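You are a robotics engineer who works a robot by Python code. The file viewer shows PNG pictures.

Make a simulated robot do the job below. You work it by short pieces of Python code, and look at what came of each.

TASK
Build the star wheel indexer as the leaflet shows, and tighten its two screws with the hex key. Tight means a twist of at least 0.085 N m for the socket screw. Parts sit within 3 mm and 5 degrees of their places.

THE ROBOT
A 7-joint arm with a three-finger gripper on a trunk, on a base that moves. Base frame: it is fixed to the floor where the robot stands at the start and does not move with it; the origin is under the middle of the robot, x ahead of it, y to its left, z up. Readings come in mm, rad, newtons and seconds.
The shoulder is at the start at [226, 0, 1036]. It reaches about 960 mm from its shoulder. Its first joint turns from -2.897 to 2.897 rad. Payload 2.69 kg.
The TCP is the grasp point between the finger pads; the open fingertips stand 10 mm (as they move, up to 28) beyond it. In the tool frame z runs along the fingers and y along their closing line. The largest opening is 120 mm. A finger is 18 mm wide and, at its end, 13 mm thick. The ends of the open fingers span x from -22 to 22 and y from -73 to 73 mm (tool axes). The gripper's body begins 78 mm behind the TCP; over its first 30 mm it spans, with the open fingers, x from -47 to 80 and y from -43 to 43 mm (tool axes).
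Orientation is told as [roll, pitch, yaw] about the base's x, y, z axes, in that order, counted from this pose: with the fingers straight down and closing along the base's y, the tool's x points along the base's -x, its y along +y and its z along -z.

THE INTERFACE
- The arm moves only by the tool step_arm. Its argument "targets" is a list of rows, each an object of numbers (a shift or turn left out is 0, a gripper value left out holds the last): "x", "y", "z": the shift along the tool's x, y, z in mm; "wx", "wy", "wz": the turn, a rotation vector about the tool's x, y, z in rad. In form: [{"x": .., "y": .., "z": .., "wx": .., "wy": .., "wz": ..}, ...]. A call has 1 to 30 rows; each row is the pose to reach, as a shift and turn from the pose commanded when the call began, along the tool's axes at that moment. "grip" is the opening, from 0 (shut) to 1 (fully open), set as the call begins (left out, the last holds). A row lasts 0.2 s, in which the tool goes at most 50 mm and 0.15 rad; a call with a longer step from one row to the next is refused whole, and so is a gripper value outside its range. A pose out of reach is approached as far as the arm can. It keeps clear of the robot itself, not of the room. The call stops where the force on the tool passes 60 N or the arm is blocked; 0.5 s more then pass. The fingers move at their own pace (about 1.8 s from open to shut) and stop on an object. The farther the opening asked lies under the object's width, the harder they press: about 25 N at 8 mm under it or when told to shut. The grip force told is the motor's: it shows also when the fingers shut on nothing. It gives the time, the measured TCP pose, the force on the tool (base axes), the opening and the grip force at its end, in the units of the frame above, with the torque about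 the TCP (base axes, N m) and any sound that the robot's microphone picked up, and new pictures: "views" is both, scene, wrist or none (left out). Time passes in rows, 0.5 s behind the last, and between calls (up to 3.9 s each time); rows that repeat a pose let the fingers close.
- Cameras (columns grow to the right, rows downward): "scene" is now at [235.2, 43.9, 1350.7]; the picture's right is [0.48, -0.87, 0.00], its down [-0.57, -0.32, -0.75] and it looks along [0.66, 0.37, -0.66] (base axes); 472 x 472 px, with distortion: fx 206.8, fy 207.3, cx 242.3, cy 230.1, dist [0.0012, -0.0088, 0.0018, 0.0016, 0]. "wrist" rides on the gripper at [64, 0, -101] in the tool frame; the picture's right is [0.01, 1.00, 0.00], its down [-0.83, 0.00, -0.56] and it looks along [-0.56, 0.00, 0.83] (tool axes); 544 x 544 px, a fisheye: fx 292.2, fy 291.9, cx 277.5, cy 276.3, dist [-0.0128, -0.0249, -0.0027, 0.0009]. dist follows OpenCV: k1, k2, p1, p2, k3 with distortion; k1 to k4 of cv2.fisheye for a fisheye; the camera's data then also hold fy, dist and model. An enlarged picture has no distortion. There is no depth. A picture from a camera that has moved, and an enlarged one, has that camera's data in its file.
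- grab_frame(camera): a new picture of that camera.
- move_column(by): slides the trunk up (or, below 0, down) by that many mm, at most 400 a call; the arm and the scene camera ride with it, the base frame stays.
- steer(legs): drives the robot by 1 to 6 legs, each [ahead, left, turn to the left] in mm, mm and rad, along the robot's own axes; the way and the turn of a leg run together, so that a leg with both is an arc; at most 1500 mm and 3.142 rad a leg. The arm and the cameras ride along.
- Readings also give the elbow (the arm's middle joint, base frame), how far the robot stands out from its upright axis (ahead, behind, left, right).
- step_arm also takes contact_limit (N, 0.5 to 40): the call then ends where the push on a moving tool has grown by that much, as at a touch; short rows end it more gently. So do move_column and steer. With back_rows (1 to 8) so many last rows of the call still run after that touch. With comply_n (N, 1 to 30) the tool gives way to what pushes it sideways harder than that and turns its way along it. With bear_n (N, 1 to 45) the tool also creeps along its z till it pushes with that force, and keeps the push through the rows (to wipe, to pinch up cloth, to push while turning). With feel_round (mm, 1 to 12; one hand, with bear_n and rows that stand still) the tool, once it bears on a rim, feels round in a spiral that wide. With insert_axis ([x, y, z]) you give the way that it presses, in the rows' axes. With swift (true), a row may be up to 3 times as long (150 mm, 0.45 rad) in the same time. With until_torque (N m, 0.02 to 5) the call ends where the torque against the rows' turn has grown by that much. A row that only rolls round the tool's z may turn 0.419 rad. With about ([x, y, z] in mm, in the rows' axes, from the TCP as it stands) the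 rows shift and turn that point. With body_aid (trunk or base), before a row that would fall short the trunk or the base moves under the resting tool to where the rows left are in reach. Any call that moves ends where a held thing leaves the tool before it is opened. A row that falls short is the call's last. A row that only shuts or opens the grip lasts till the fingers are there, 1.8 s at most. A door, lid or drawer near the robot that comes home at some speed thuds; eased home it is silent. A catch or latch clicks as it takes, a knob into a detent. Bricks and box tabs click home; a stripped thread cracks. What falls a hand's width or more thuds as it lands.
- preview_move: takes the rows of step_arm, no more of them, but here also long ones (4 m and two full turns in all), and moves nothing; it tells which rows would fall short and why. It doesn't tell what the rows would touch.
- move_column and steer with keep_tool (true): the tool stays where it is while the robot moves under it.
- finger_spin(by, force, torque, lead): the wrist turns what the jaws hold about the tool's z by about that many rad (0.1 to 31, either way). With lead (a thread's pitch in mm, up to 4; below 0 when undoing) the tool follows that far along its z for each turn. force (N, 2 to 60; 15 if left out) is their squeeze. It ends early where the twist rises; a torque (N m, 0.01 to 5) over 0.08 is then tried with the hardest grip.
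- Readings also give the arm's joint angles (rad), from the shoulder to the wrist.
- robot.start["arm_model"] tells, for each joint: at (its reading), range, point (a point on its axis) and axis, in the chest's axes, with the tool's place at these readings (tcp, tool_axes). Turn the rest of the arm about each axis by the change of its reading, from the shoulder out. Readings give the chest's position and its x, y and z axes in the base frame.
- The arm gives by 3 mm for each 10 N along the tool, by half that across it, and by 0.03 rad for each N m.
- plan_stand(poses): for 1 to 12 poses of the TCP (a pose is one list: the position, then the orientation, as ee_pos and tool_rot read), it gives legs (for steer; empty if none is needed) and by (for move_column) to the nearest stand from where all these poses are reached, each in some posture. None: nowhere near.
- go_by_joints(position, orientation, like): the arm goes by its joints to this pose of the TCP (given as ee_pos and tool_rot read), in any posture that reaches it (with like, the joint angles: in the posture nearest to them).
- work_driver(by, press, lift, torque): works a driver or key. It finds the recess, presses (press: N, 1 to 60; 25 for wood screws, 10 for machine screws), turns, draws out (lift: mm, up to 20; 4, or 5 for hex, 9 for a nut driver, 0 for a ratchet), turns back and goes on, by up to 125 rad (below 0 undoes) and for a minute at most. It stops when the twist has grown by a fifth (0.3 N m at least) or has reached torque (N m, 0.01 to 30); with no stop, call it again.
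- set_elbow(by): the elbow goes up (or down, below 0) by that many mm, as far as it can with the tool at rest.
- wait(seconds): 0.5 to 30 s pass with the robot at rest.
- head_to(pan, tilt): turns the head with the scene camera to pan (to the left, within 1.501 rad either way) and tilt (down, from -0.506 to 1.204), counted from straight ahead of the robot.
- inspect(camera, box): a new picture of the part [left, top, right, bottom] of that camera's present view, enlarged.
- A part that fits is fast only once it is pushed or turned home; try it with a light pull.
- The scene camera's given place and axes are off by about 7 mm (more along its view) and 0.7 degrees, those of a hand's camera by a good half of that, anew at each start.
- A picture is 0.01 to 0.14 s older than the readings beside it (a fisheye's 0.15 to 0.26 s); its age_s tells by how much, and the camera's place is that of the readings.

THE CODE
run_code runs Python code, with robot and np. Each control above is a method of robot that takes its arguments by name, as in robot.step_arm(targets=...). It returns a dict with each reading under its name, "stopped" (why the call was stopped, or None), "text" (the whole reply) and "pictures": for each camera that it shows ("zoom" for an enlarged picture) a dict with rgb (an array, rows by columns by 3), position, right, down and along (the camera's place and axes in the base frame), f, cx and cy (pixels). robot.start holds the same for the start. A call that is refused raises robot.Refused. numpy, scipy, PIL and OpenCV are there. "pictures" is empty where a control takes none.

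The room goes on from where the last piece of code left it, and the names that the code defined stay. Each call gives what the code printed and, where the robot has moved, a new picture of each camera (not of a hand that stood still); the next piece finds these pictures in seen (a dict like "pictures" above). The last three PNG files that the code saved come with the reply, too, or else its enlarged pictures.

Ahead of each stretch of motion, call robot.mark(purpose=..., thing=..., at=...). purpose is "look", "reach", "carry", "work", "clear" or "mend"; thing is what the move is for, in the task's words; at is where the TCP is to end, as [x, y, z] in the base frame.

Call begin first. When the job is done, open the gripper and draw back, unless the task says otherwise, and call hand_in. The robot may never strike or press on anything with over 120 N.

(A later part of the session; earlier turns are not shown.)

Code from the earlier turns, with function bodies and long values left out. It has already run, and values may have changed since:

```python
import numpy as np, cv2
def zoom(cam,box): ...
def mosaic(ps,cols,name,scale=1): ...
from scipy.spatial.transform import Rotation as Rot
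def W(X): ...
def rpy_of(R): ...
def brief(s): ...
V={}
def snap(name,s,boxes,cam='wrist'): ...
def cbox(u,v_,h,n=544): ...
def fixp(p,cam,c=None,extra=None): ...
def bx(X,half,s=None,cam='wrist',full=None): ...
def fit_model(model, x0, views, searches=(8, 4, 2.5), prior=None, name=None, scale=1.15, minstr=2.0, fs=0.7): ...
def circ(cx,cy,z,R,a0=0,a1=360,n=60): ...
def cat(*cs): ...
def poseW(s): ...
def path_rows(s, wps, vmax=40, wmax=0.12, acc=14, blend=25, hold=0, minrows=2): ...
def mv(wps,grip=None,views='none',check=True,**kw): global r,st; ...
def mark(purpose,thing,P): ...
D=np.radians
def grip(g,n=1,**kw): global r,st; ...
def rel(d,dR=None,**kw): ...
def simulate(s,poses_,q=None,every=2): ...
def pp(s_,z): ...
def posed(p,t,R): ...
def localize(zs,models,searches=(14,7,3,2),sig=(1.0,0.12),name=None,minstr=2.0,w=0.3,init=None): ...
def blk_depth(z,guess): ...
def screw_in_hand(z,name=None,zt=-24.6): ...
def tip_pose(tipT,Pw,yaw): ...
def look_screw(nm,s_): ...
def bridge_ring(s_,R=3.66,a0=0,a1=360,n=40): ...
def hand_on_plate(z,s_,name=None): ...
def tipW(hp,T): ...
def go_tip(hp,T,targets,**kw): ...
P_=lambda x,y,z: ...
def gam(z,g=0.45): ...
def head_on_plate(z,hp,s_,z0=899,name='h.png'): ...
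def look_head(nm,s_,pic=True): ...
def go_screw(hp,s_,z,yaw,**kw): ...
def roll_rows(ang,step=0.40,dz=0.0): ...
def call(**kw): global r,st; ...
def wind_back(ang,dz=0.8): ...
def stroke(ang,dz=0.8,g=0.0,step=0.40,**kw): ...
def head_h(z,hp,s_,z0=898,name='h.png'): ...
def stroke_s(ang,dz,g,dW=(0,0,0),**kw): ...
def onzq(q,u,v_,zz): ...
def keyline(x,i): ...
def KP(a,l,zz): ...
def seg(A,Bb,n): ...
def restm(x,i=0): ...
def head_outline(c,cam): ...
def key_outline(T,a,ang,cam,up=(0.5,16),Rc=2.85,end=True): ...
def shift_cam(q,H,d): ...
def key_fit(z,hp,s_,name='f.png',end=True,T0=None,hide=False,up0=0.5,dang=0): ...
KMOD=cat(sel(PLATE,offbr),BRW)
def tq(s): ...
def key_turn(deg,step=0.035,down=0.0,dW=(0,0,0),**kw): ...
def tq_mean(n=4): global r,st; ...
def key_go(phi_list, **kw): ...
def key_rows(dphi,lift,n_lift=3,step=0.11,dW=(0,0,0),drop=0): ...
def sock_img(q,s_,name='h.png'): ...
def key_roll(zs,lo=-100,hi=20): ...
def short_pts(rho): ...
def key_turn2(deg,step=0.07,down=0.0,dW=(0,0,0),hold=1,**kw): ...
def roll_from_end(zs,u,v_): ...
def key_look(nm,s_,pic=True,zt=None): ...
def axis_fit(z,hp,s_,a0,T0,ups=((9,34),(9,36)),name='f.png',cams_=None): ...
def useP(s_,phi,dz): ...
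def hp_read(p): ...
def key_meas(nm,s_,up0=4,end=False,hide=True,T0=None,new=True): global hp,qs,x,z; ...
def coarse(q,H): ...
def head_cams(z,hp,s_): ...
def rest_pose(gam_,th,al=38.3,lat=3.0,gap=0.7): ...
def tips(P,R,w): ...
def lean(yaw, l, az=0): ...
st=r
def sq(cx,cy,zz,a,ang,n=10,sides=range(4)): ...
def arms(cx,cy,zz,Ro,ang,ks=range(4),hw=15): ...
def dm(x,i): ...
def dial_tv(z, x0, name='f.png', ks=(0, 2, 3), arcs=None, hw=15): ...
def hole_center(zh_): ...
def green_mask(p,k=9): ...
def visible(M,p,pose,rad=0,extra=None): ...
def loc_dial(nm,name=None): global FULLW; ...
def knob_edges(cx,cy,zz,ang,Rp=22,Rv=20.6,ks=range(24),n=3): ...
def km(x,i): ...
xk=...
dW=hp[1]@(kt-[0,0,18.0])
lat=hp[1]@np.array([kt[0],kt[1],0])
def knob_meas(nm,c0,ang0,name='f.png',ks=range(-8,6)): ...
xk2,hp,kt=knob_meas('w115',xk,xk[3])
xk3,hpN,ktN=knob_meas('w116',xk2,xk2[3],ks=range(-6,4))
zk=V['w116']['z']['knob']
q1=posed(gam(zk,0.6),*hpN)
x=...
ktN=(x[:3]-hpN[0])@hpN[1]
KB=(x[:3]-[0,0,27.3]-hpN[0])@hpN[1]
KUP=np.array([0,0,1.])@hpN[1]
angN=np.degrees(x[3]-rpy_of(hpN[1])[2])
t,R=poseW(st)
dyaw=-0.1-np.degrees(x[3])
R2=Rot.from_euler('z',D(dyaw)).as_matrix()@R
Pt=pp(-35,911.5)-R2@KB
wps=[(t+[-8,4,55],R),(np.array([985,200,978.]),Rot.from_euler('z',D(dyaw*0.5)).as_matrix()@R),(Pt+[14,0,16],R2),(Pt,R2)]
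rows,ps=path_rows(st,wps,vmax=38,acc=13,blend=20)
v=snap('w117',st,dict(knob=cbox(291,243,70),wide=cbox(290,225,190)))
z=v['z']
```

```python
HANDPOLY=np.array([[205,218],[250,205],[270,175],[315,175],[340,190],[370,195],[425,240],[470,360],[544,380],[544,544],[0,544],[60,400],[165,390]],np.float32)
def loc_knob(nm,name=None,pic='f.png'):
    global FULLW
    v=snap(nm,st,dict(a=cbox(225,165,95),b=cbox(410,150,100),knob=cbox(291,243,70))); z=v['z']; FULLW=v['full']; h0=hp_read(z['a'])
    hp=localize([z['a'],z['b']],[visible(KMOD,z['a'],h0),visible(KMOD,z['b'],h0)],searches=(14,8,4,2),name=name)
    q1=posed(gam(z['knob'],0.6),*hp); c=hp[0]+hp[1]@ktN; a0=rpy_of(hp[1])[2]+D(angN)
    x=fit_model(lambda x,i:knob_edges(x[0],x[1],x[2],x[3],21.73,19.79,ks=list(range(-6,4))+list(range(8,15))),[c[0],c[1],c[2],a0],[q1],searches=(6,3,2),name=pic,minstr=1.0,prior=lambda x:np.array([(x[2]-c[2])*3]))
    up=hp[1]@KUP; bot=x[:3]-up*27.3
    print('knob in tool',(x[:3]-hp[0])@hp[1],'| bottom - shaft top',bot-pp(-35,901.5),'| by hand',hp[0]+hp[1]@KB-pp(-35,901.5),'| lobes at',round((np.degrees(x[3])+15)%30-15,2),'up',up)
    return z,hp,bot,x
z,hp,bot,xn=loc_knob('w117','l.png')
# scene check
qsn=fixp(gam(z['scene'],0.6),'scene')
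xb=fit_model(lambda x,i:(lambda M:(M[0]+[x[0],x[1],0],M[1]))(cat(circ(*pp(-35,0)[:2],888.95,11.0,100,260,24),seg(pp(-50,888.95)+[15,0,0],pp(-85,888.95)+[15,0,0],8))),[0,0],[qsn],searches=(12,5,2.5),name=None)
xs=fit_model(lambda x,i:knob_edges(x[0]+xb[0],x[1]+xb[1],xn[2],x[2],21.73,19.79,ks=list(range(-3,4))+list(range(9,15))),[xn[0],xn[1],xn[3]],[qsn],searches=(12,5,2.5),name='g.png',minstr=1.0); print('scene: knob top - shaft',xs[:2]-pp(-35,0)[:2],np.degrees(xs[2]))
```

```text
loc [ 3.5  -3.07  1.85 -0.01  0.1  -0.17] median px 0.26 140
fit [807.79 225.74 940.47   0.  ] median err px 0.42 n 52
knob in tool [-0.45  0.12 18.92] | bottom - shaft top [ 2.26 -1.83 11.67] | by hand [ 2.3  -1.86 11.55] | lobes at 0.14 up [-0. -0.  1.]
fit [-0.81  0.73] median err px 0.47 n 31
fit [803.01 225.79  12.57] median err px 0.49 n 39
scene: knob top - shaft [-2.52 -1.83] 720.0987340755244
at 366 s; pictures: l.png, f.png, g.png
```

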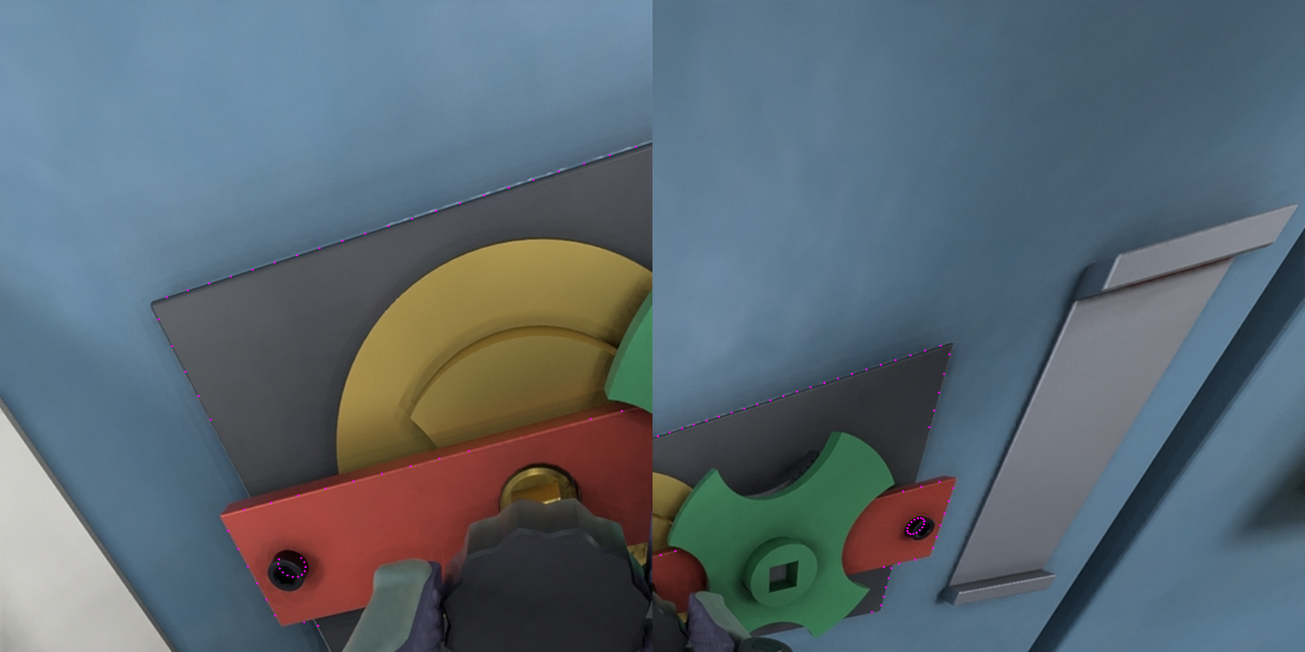

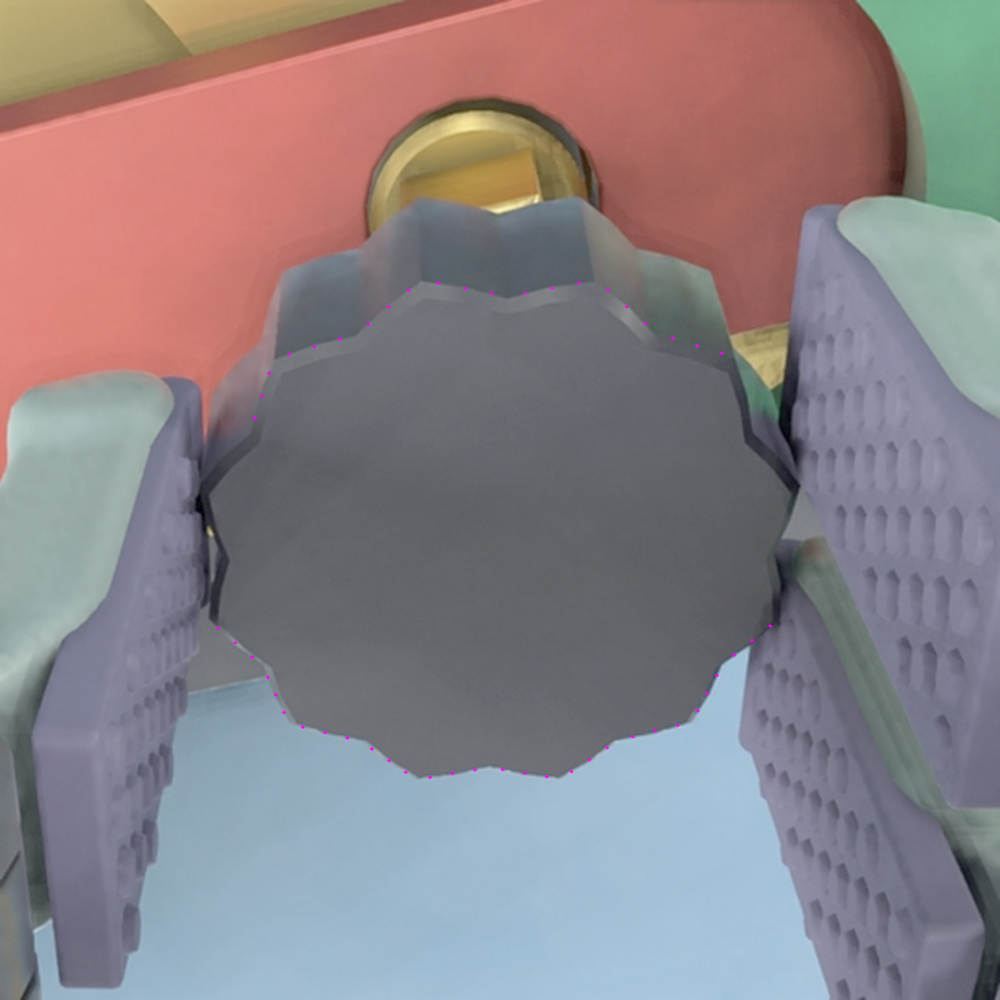

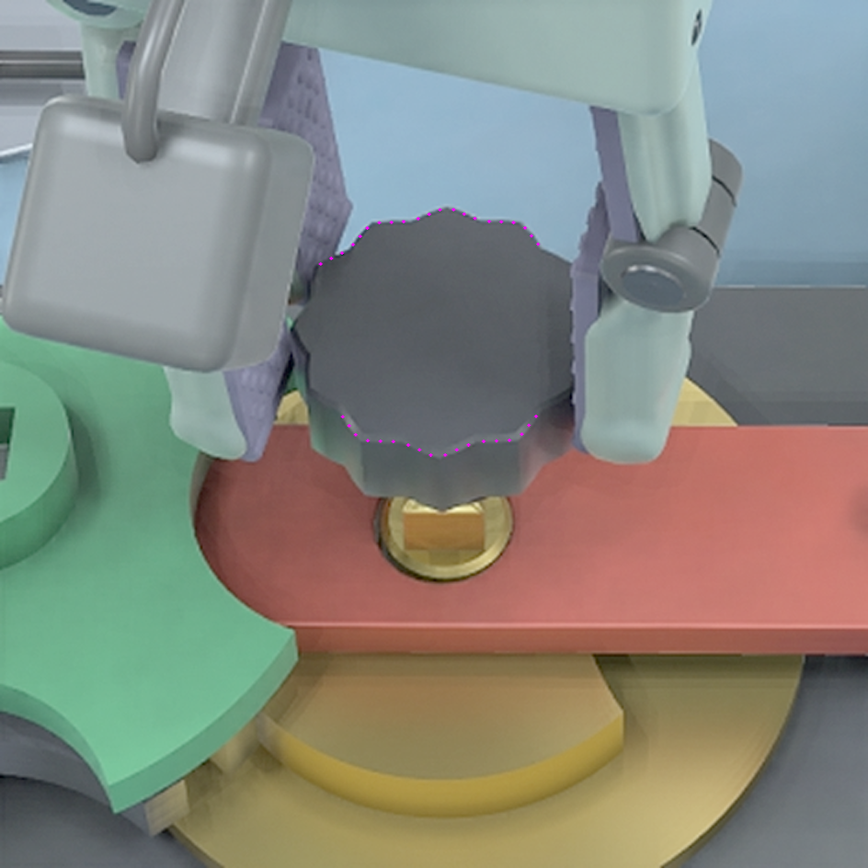

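```python
q1=posed(gam(z['knob'],0.6),*hp); s1=1000/544; s2=868/472
for nm,(u,v_) in dict(faceL=(402,187),faceR=(533,150),holetop=(480,98),holeL=(366,215),holeR=(600,195),knobbotvalley=(499,213)).items(): print('wrist',nm,onzq(q1,u/s1,v_/s1,890 if 'face' in nm else (888.95 if 'hole' in nm else 926.5)))
for nm,(u,v_) in dict(faceL=(405,549),faceR=(483,549),holenear=(445,580),holeL=(374,520),holeR=(513,520),bridge_near=(600,624),bridge_far=(760,426),knobbot=(441,511),knobtop=(440,457),knobfar=(447,208)).items(): print('scene',nm,onzq(qsn,u/s2,v_/s2,890 if 'face' in nm else (888.95 if 'knob' not in nm else (926.5 if 'bot' in nm else 940.5))))
print(pp(-35,0),xn, W(qsn['position']),W(q1['position']), z['scene']['age_s'],z['knob']['age_s'])
```

```text
wrist faceL [800.57 221.28 890.  ]
wrist faceR [800.26 233.34 890.  ]
wrist holetop [794.9  229.82 888.95]
wrist holeL [802.73 217.34 888.95]
wrist holeR [806.35 238.28 888.95]
wrist knobbotvalley [789.15 230.89 926.5 ]
scene faceL [798.06 233.62 890.  ]
scene faceR [798.05 221.82 890.  ]
scene holenear [793.31 227.46 888.95]
scene holeL [803.87 238.61 888.95]
scene holeR [803.85 217.4  888.95]
scene bridge_near [785.75 204.14 888.95]
scene bridge_far [820.94 179.12 888.95]
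scene knobbot [780.92 226.42 926.5 ]
scene knobtop [780.44 226.07 940.5 ]
scene knobfar [823.55 226.4  940.5 ]
[805.53 227.62   0.  ] [807.79 225.74 940.47   0.  ] [ 510.99  204.23 1339.48] [ 731.81  237.18 1056.85] 0.022 0.174
at 366 s; pictures: none, as the robot has not moved
```

```python
r=robot.wait(seconds=0.5); st=r; brief(r)
z,hp,bot,xn=loc_knob('w118',pic=None)
def scene_knob(xn):
    qsn=fixp(gam(zoom('scene',bx(pp(-35,910),26,cam='scene')),0.6),'scene')
    xb=fit_model(lambda x,i:(lambda M:(M[0]+[x[0],x[1],0],M[1]))(circ(805.3,227.9,888.95,10.6,110,250,24)),[-1.5,0],[qsn],searches=(8,4,2.5),name=None)
    xs=fit_model(lambda x,i:knob_edges(x[0]+xb[0],x[1]+xb[1],xn[2],x[2],21.73,19.79,ks=[k-2*int(round(np.degrees(xn[3])/30)) for k in list(range(-3,4))+list(range(9,15))]),[xn[0],xn[1],xn[3]],[qsn],searches=(12,5,2.5),name='g.png',minstr=1.0); print('scene: knob top - shaft',xs[:2]-pp(-35,0)[:2])
scene_knob(xn)
```

```text
t 366.5 stop None | tcpW [802.69 226.85 958.3 ] rpyW(deg) [ -0.06  -5.27 -15.18] | w 43.0 gf 19.6 | F_W [-0.53  0.42 -0.6 ] T_W [-0.05 -0.02  0.02] | elbW [ 599.  538. 1115.] q [-1.36  1.77  1.09  2.39  1.14  1.68  2.3 ] chestz 1028.2
loc [ 1.2  -2.49  0.08 -0.19  0.12 -0.11] median px 0.28 140
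fit [805.7  226.03 938.55   0.01] median err px 0.42 n 51
knob in tool [-0.5   0.14 19.02] | bottom - shaft top [ 0.13 -1.64  9.75] | by hand [ 0.11 -1.68  9.72] | lobes at 0.32 up [0. 0. 1.]
fit [-0.76 -0.23] median err px 0.37 n 24
fit [804.56 226.71  -0.01] median err px 0.6 n 39
scene: knob top - shaft [-0.96 -0.91]
at 367 s; pictures: scene, wrist, g.png
```

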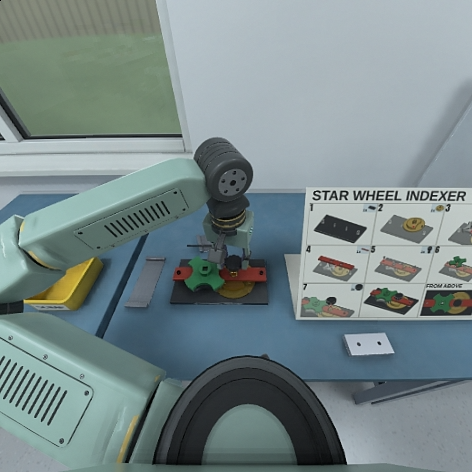

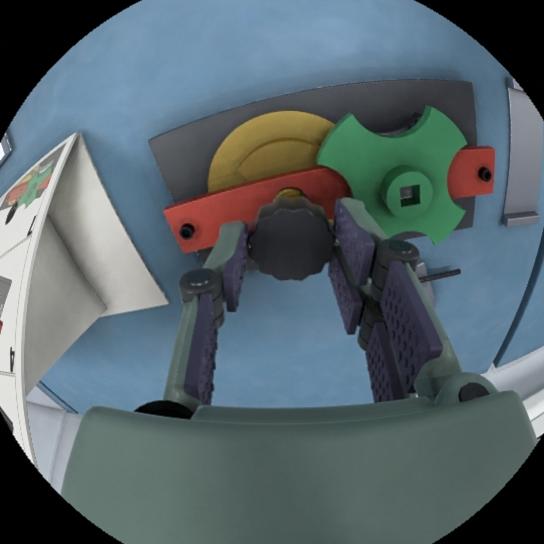

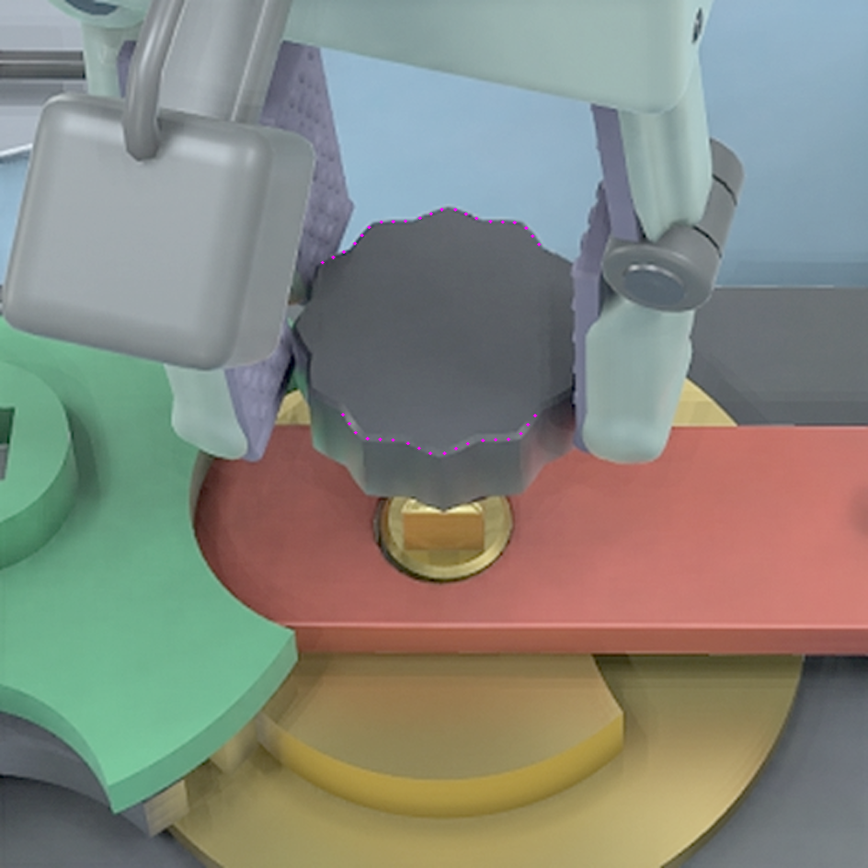

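```python
import inspect as _i
print(poseW(st))
print(KB, KUP)
```

```text
(array([802.69, 226.85, 958.3 ]), array([[-0.96,  0.26,  0.09],
       [ 0.26,  0.97, -0.03],
       [-0.09, -0.  , -1.  ]]))
[ 2.03 -0.27 46.23] [-0.09  0.01 -1.  ]
at 367 s; pictures: none, as the robot has not moved
```

```python
a=robot.grab_frame(camera='wrist')['pictures']['wrist']
b=zoom('scene',bx(pp(-10,905),45,cam='scene'))
mosaic([gam(a,0.7),gam(b,0.7)],2,'m.png',1.3)
```

```text
at 367 s; pictures: m.png
```

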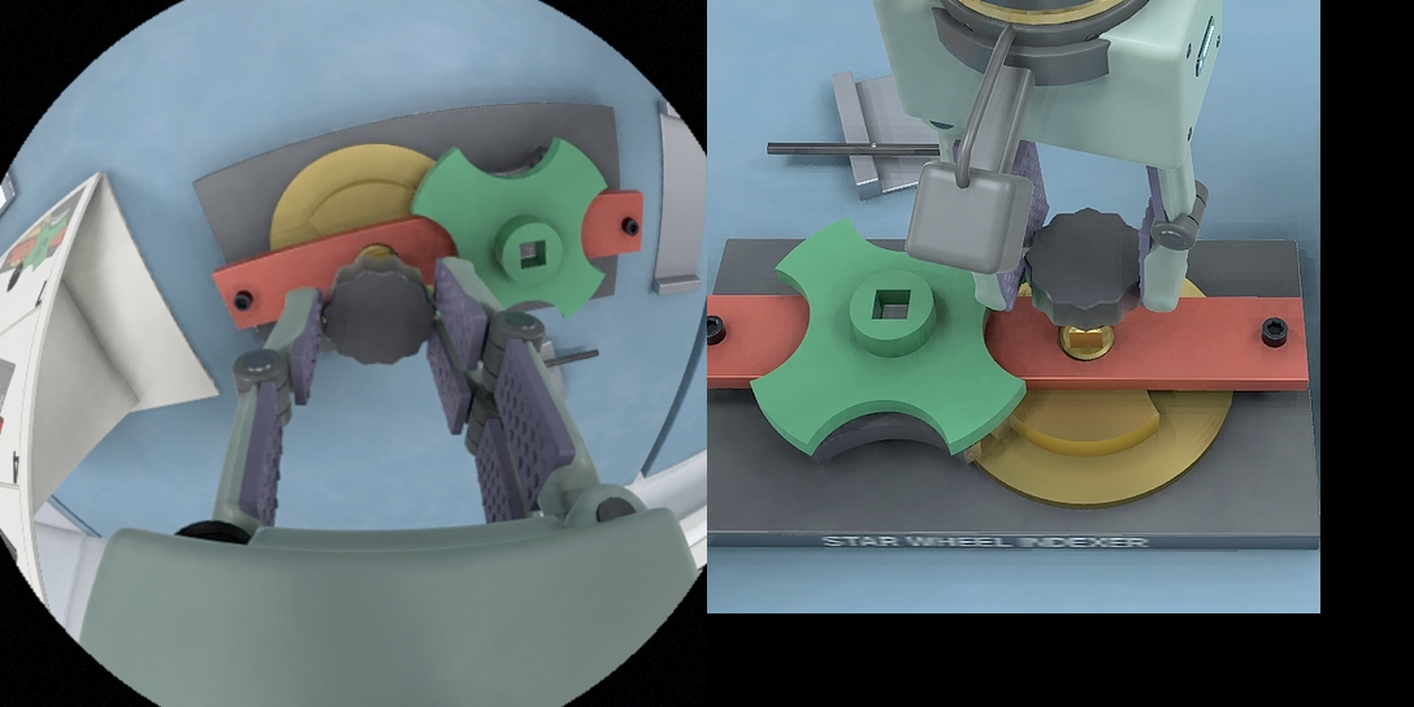

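```python
t,R=poseW(st)
mark('carry','knob',t+np.array([0.3,1.4,-20]))
rel([0.3,1.4,-6.5],vmax=20,hold=2,check=False,contact_limit=3)
z_,hp_,bot_,xn_=loc_knob('w119'); scene_knob(xn_)
```

```text
t 367.5 stop None | tcpW [803.55 229.53 951.9 ] rpyW(deg) [ -0.06  -5.27 -15.18] | w 43.0 gf 19.8 | F_W [-0.45  0.3  -0.4 ] T_W [-0.   -0.02  0.02] | elbW [ 598.  537. 1113.] q [-1.36  1.76  1.1   2.4   1.16  1.67  2.3 ] chestz 1028.2
loc [ 1.05 -1.17 -0.17 -0.19  0.09 -0.01] median px 0.25 135
fit [805.65 227.57 931.41   0.  ] median err px 0.34 n 52
knob in tool [-0.44  0.1  18.88] | bottom - shaft top [ 0.12 -0.13  2.61] | by hand [ 0.18 -0.15  2.46] | lobes at 0.21 up [-0.  0.  1.]
fit [-0.82 -0.01] median err px 0.3 n 24
fit [804.57 228.    -0.01] median err px 0.6 n 39
scene: knob top - shaft [-0.96  0.38]
at 368 s; pictures: scene, wrist, f.png, g.png
```

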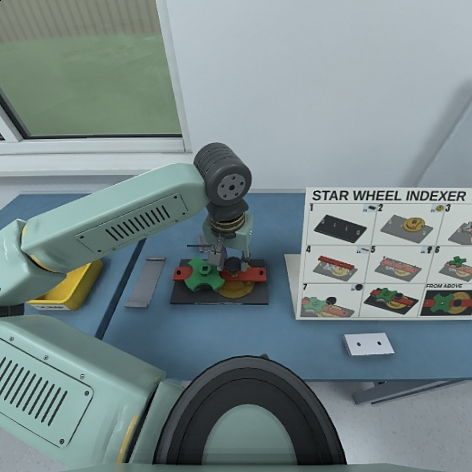

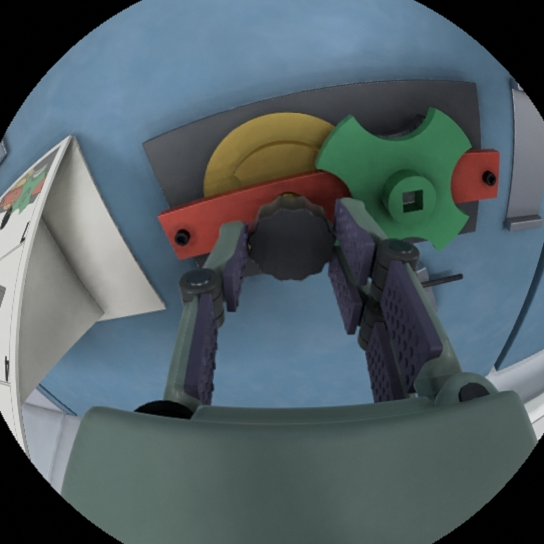

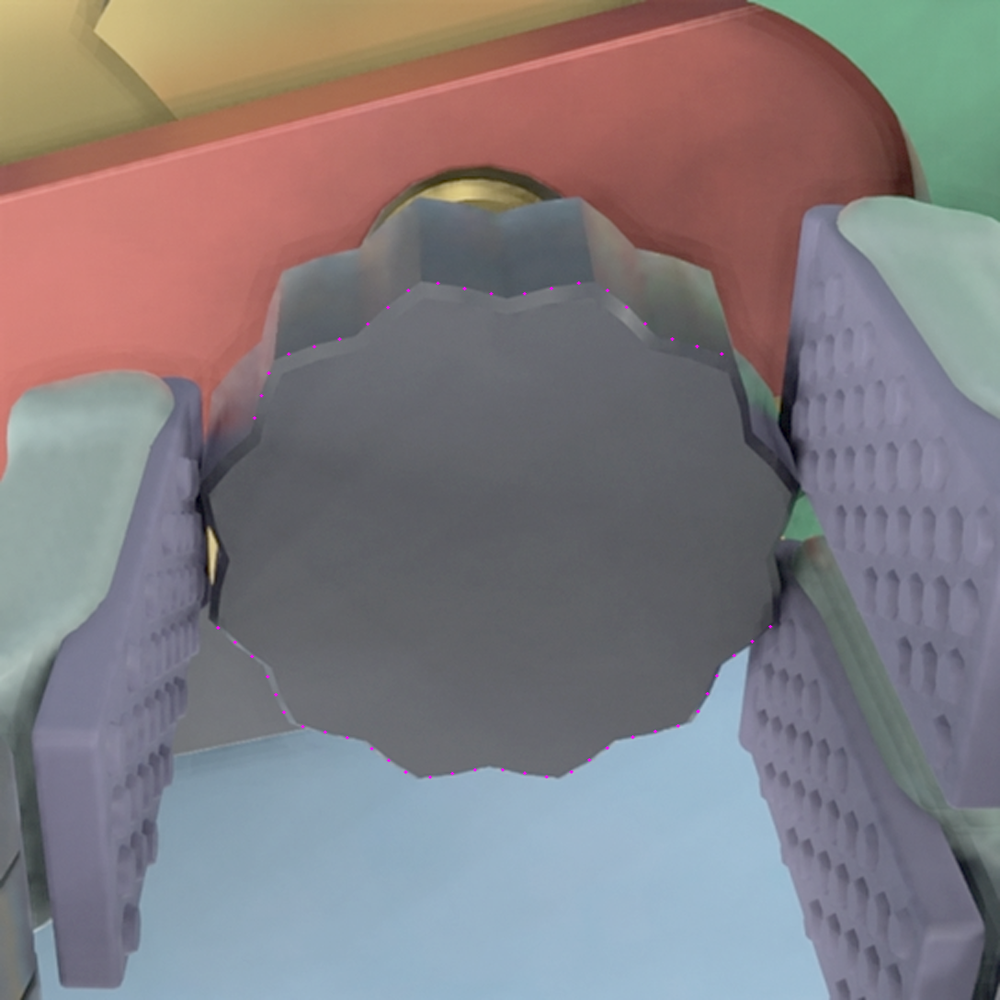

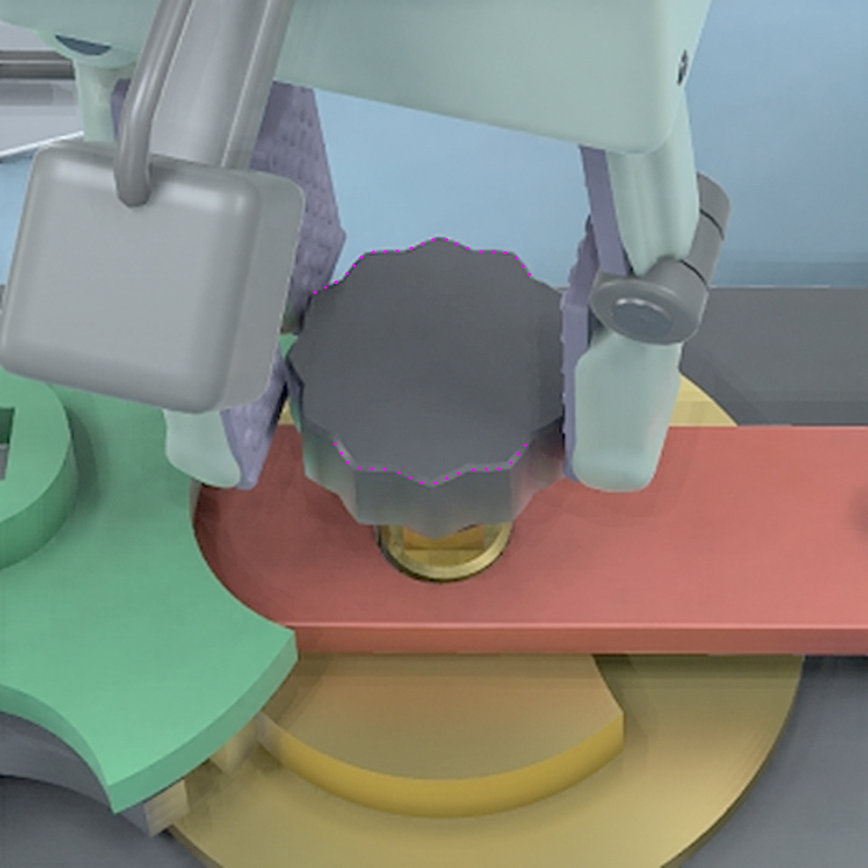

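```python
mark('carry','knob',poseW(st)[0]+np.array([0,0,-14]))
rel([0.15,0,-14.5],vmax=7,check=False,contact_limit=2.5)
z_,hp_,bot_,xn_=loc_knob('w120',pic=None)
mosaic([gam(z_['knob'],0.6),gam(zoom('scene',bx(pp(-35,900),32,cam='scene')),0.6)],2,'m.png',0.7)
```

```text
t 368.5 stop stopped in row 2: the force on the tool changed by as much as was asked; the commanded pose now lies on the row's line, as far along as the tool got | tcpW [801.85 230.19 949.1 ] rpyW(deg) [ -0.17  -5.27 -15.18] | w 43.0 gf 19.5 | F_W [-0.68  1.16  0.3 ] T_W [0.   0.01 0.01] | elbW [ 598.  538. 1108.] q [-1.36  1.76  1.11  2.4   1.17  1.67  2.3 ] chestz 1028.1
  >> ["stopped in row 2: the force on the tool changed by as much as was asked; the commanded pose now lies on the row's line, as far along as the tool got"]
loc [ 1.21 -1.53 -0.26 -0.24  0.06 -0.01] median px 0.26 131
fit [805.43 228.06 930.55   0.01] median err px 0.43 n 52
knob in tool [-0.44  0.1  18.87] | bottom - shaft top [-0.05  0.27  1.75] | by hand [0.01 0.25 1.58] | lobes at 0.3 up [-0.    0.01  1.  ]
at 368 s; pictures: scene, wrist, m.png
```

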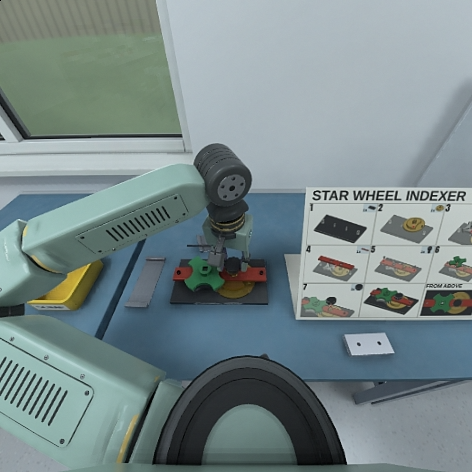

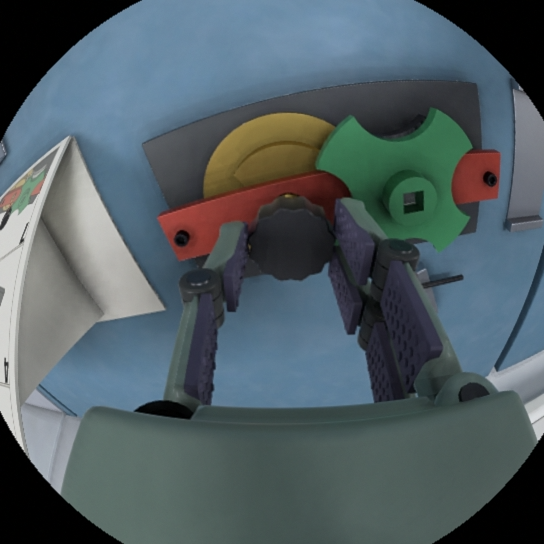

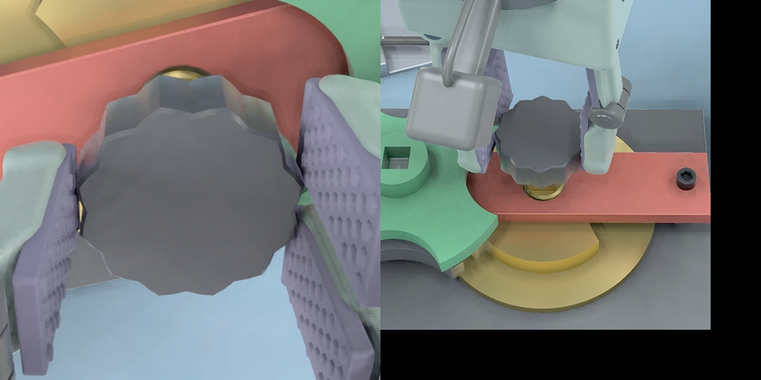

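```python
r=robot.wait(seconds=0.5); st=r; brief(r); print(W(r['mean force']) if r.get('mean force') is not None else r['text'])
z_,hp_,bot_,xn_=loc_knob('w121',pic=None)
```

```text
t 369.0 stop None | tcpW [801.85 230.19 949.2 ] rpyW(deg) [ -0.11  -5.21 -15.07] | w 43.0 gf 19.3 | F_W [0.06 0.29 0.4 ] T_W [-0.03  0.03  0.  ] | elbW [ 598.  538. 1108.] q [-1.36  1.76  1.11  2.4   1.17  1.67  2.3 ] chestz 1028.2
[-0.   -0.2  -0.07]
loc [ 1.11 -1.7  -0.29 -0.17  0.04 -0.01] median px 0.26 134
fit [805.31 227.91 930.53   0.  ] median err px 0.36 n 52
knob in tool [-0.43  0.1  18.84] | bottom - shaft top [-0.17  0.16  1.73] | by hand [-0.1   0.13  1.54] | lobes at 0.24 up [-0.  0.  1.]
at 369 s; pictures: scene, wrist, 1120_zoom.png, 1121_zoom.png, 1122_zoom.png
```

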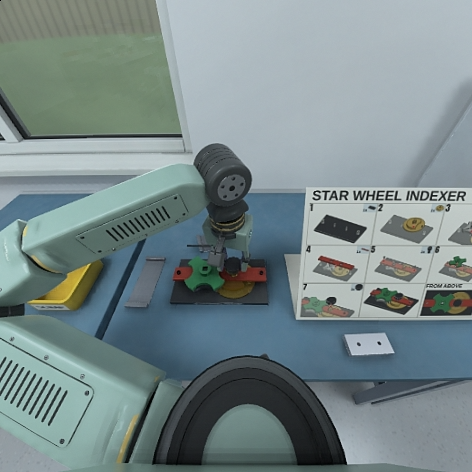

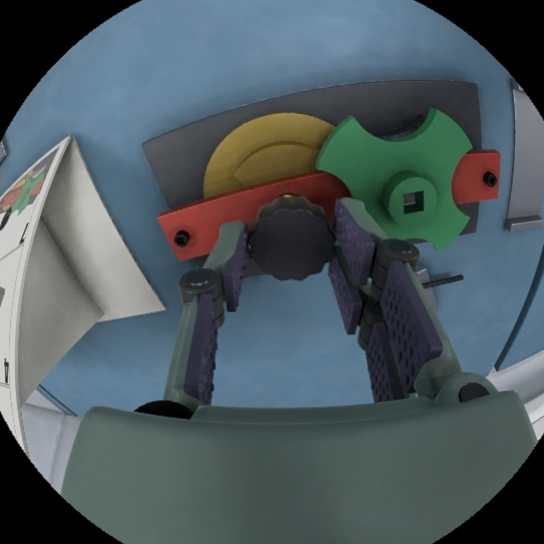

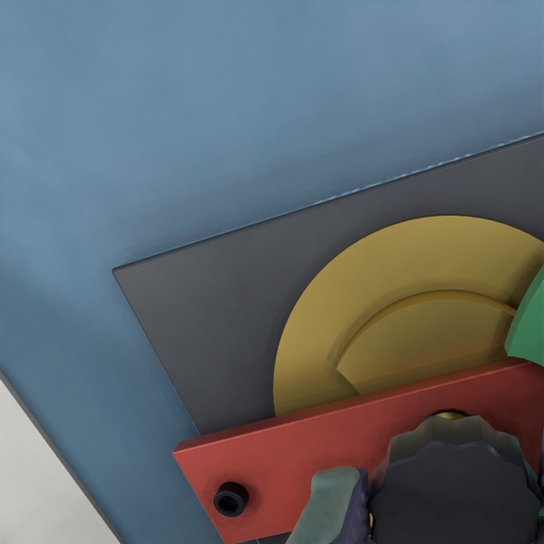

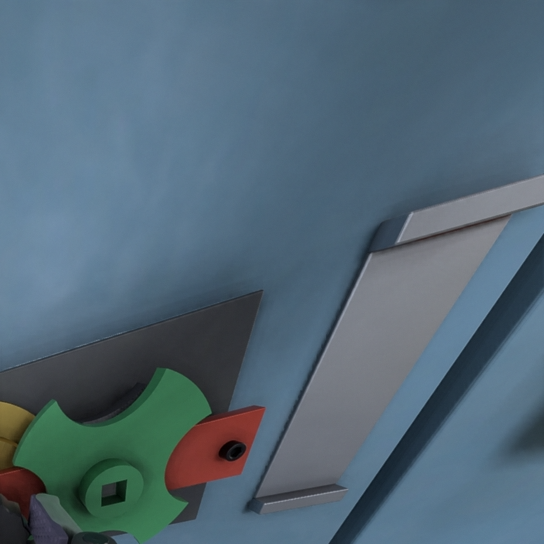

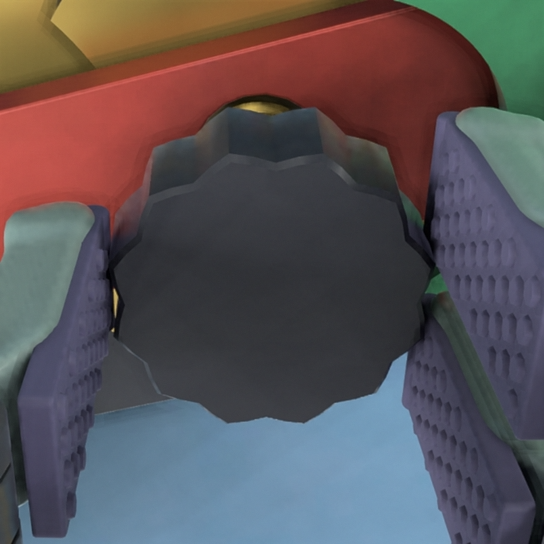

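```python
mark('carry','knob',poseW(st)[0]+np.array([0,0,-13]))
rel([0.15,-0.1,-13.5],vmax=6,check=False,contact_limit=4)
z_,hp_,bot_,xn_=loc_knob('w122',pic=None)
mosaic([gam(z_['knob'],0.6),gam(zoom('scene',bx(pp(-35,900),32,cam='scene')),0.6)],2,'m.png',0.7)
```

```text
t 369.9 stop stopped in row 2: the force on the tool changed by as much as was asked; the commanded pose now lies on the row's line, as far along as the tool got | tcpW [801.75 230.21 949.  ] rpyW(deg) [ -0.11  -5.21 -15.07] | w 43.0 gf 19.0 | F_W [-0.57 -0.29  0.1 ] T_W [-0.03  0.03 -0.03] | elbW [ 598.  538. 1108.] q [-1.36  1.75  1.1   2.4   1.17  1.67  2.3 ] chestz 1028.1
  >> ["stopped in row 2: the force on the tool changed by as much as was asked; the commanded pose now lies on the row's line, as far along as the tool got"]
loc [ 1.11 -1.71 -0.4  -0.18  0.07 -0.01] median px 0.26 134
fit [805.62 227.87 929.91   0.  ] median err px 0.43 n 52
knob in tool [-0.69  0.14 19.27] | bottom - shaft top [0.12 0.12 1.11] | by hand [-0.11  0.13  1.32] | lobes at 0.23 up [-0.  0.  1.]
at 370 s; pictures: scene, wrist, m.png
```

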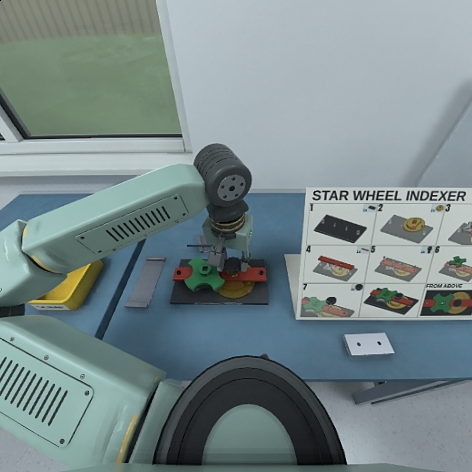

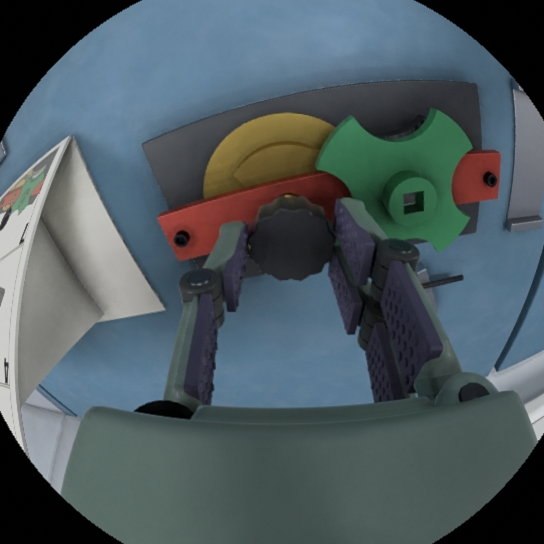

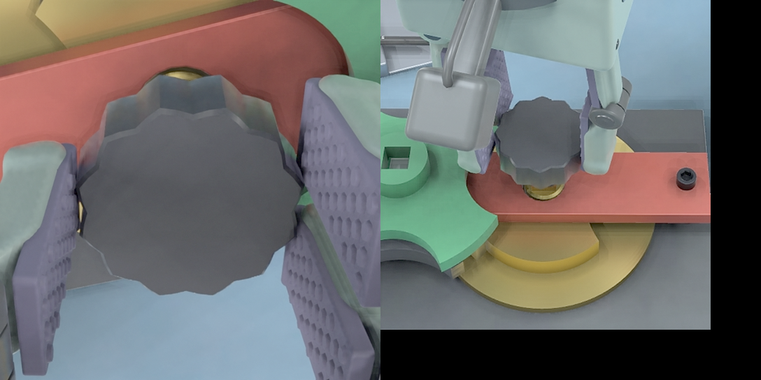

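```python
def turn_knob(deg,lift=2.0,d=(0,0)):
    t,R=poseW(st); tip=t+R@KB
    wps=[]
    for f,h in ((0.08,lift*0.9),(0.5,lift),(1.0,lift)):
        R2=Rot.from_rotvec([0,0,D(deg*f)]).as_matrix()@R
        wps.append((tip+np.array([d[0]*f,d[1]*f,h])-R2@KB,R2))
    return wps
wps=turn_knob(29.7,2.2)
rows,_=path_rows(st,wps,vmax=20,wmax=0.45,hold=2)
for x in rows: print({k:round(v,3) for k,v in x.items()})
print(robot.preview_move(targets=rows)['text'])
```

```text
{'x': -0.149, 'y': -0.253, 'z': -1.785, 'wx': -0.01, 'wy': -0.0, 'wz': -0.113}
{'x': -0.251, 'y': -0.884, 'z': -2.184, 'wx': -0.037, 'wy': -0.001, 'wz': -0.401}
{'x': -0.308, 'y': -1.133, 'z': -2.179, 'wx': -0.047, 'wy': -0.001, 'wz': -0.516}
{'x': -0.308, 'y': -1.133, 'z': -2.179, 'wx': -0.047, 'wy': -0.001, 'wz': -0.516}
{'x': -0.308, 'y': -1.133, 'z': -2.179, 'wx': -0.047, 'wy': -0.001, 'wz': -0.516}
every row is in reach
at 370 s; pictures: scene, wrist
```

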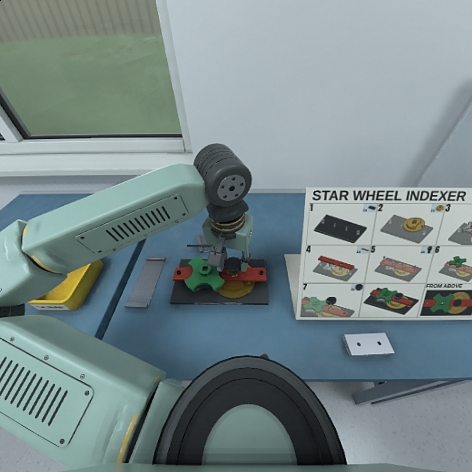

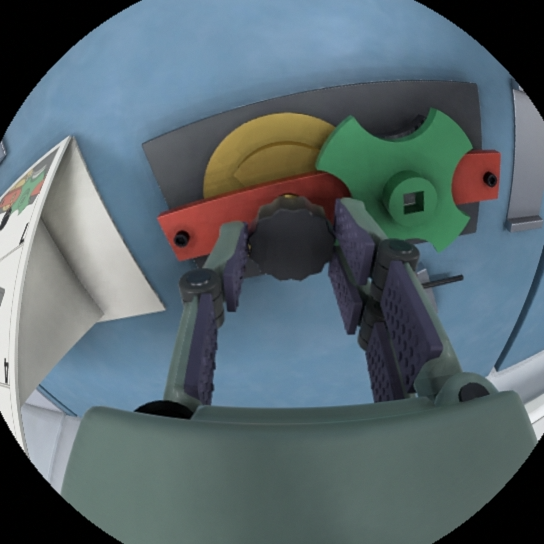

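```python
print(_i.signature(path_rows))
rows,_=path_rows(st,wps,vmax=20,wmax=0.11,hold=2)
for x in rows: print({k:round(v,3) for k,v in x.items()})
steps=np.abs(np.diff([0]+[x['wz'] for x in rows]))
assert steps.max()<0.145
mark('carry','knob',wps[-1][0])
mv(wps,vmax=20,wmax=0.11,hold=2,check=False)
z_,hp_,bot_,xn_=loc_knob('w123',name='l.png'); scene_knob(xn_)
```

```text
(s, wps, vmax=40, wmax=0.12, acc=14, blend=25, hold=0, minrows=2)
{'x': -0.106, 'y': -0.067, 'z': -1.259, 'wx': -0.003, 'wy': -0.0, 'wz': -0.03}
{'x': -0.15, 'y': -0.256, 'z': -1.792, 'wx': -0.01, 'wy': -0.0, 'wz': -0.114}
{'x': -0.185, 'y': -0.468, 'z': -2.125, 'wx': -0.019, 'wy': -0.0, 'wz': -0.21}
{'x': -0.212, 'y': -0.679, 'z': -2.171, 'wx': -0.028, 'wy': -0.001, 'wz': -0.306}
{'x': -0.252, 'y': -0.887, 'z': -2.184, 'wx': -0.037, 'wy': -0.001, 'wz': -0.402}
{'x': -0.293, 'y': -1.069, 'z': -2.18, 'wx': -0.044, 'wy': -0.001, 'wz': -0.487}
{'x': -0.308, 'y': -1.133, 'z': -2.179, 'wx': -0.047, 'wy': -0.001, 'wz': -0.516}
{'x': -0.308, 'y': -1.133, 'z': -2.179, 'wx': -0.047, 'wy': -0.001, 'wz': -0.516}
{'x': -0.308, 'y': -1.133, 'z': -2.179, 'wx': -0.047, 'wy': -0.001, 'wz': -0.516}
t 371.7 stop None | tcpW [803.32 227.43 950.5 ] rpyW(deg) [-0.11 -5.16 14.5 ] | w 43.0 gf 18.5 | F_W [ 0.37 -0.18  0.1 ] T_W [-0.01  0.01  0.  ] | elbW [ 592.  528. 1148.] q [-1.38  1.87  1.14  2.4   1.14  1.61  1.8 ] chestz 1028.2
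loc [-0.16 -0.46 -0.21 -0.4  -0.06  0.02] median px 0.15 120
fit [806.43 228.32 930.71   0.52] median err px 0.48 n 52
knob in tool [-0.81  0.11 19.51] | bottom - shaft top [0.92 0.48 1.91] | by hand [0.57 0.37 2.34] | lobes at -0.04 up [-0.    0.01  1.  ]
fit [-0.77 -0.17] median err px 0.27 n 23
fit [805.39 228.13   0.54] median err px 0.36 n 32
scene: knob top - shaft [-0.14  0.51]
at 372 s; pictures: scene, wrist, l.png, f.png, g.png
```

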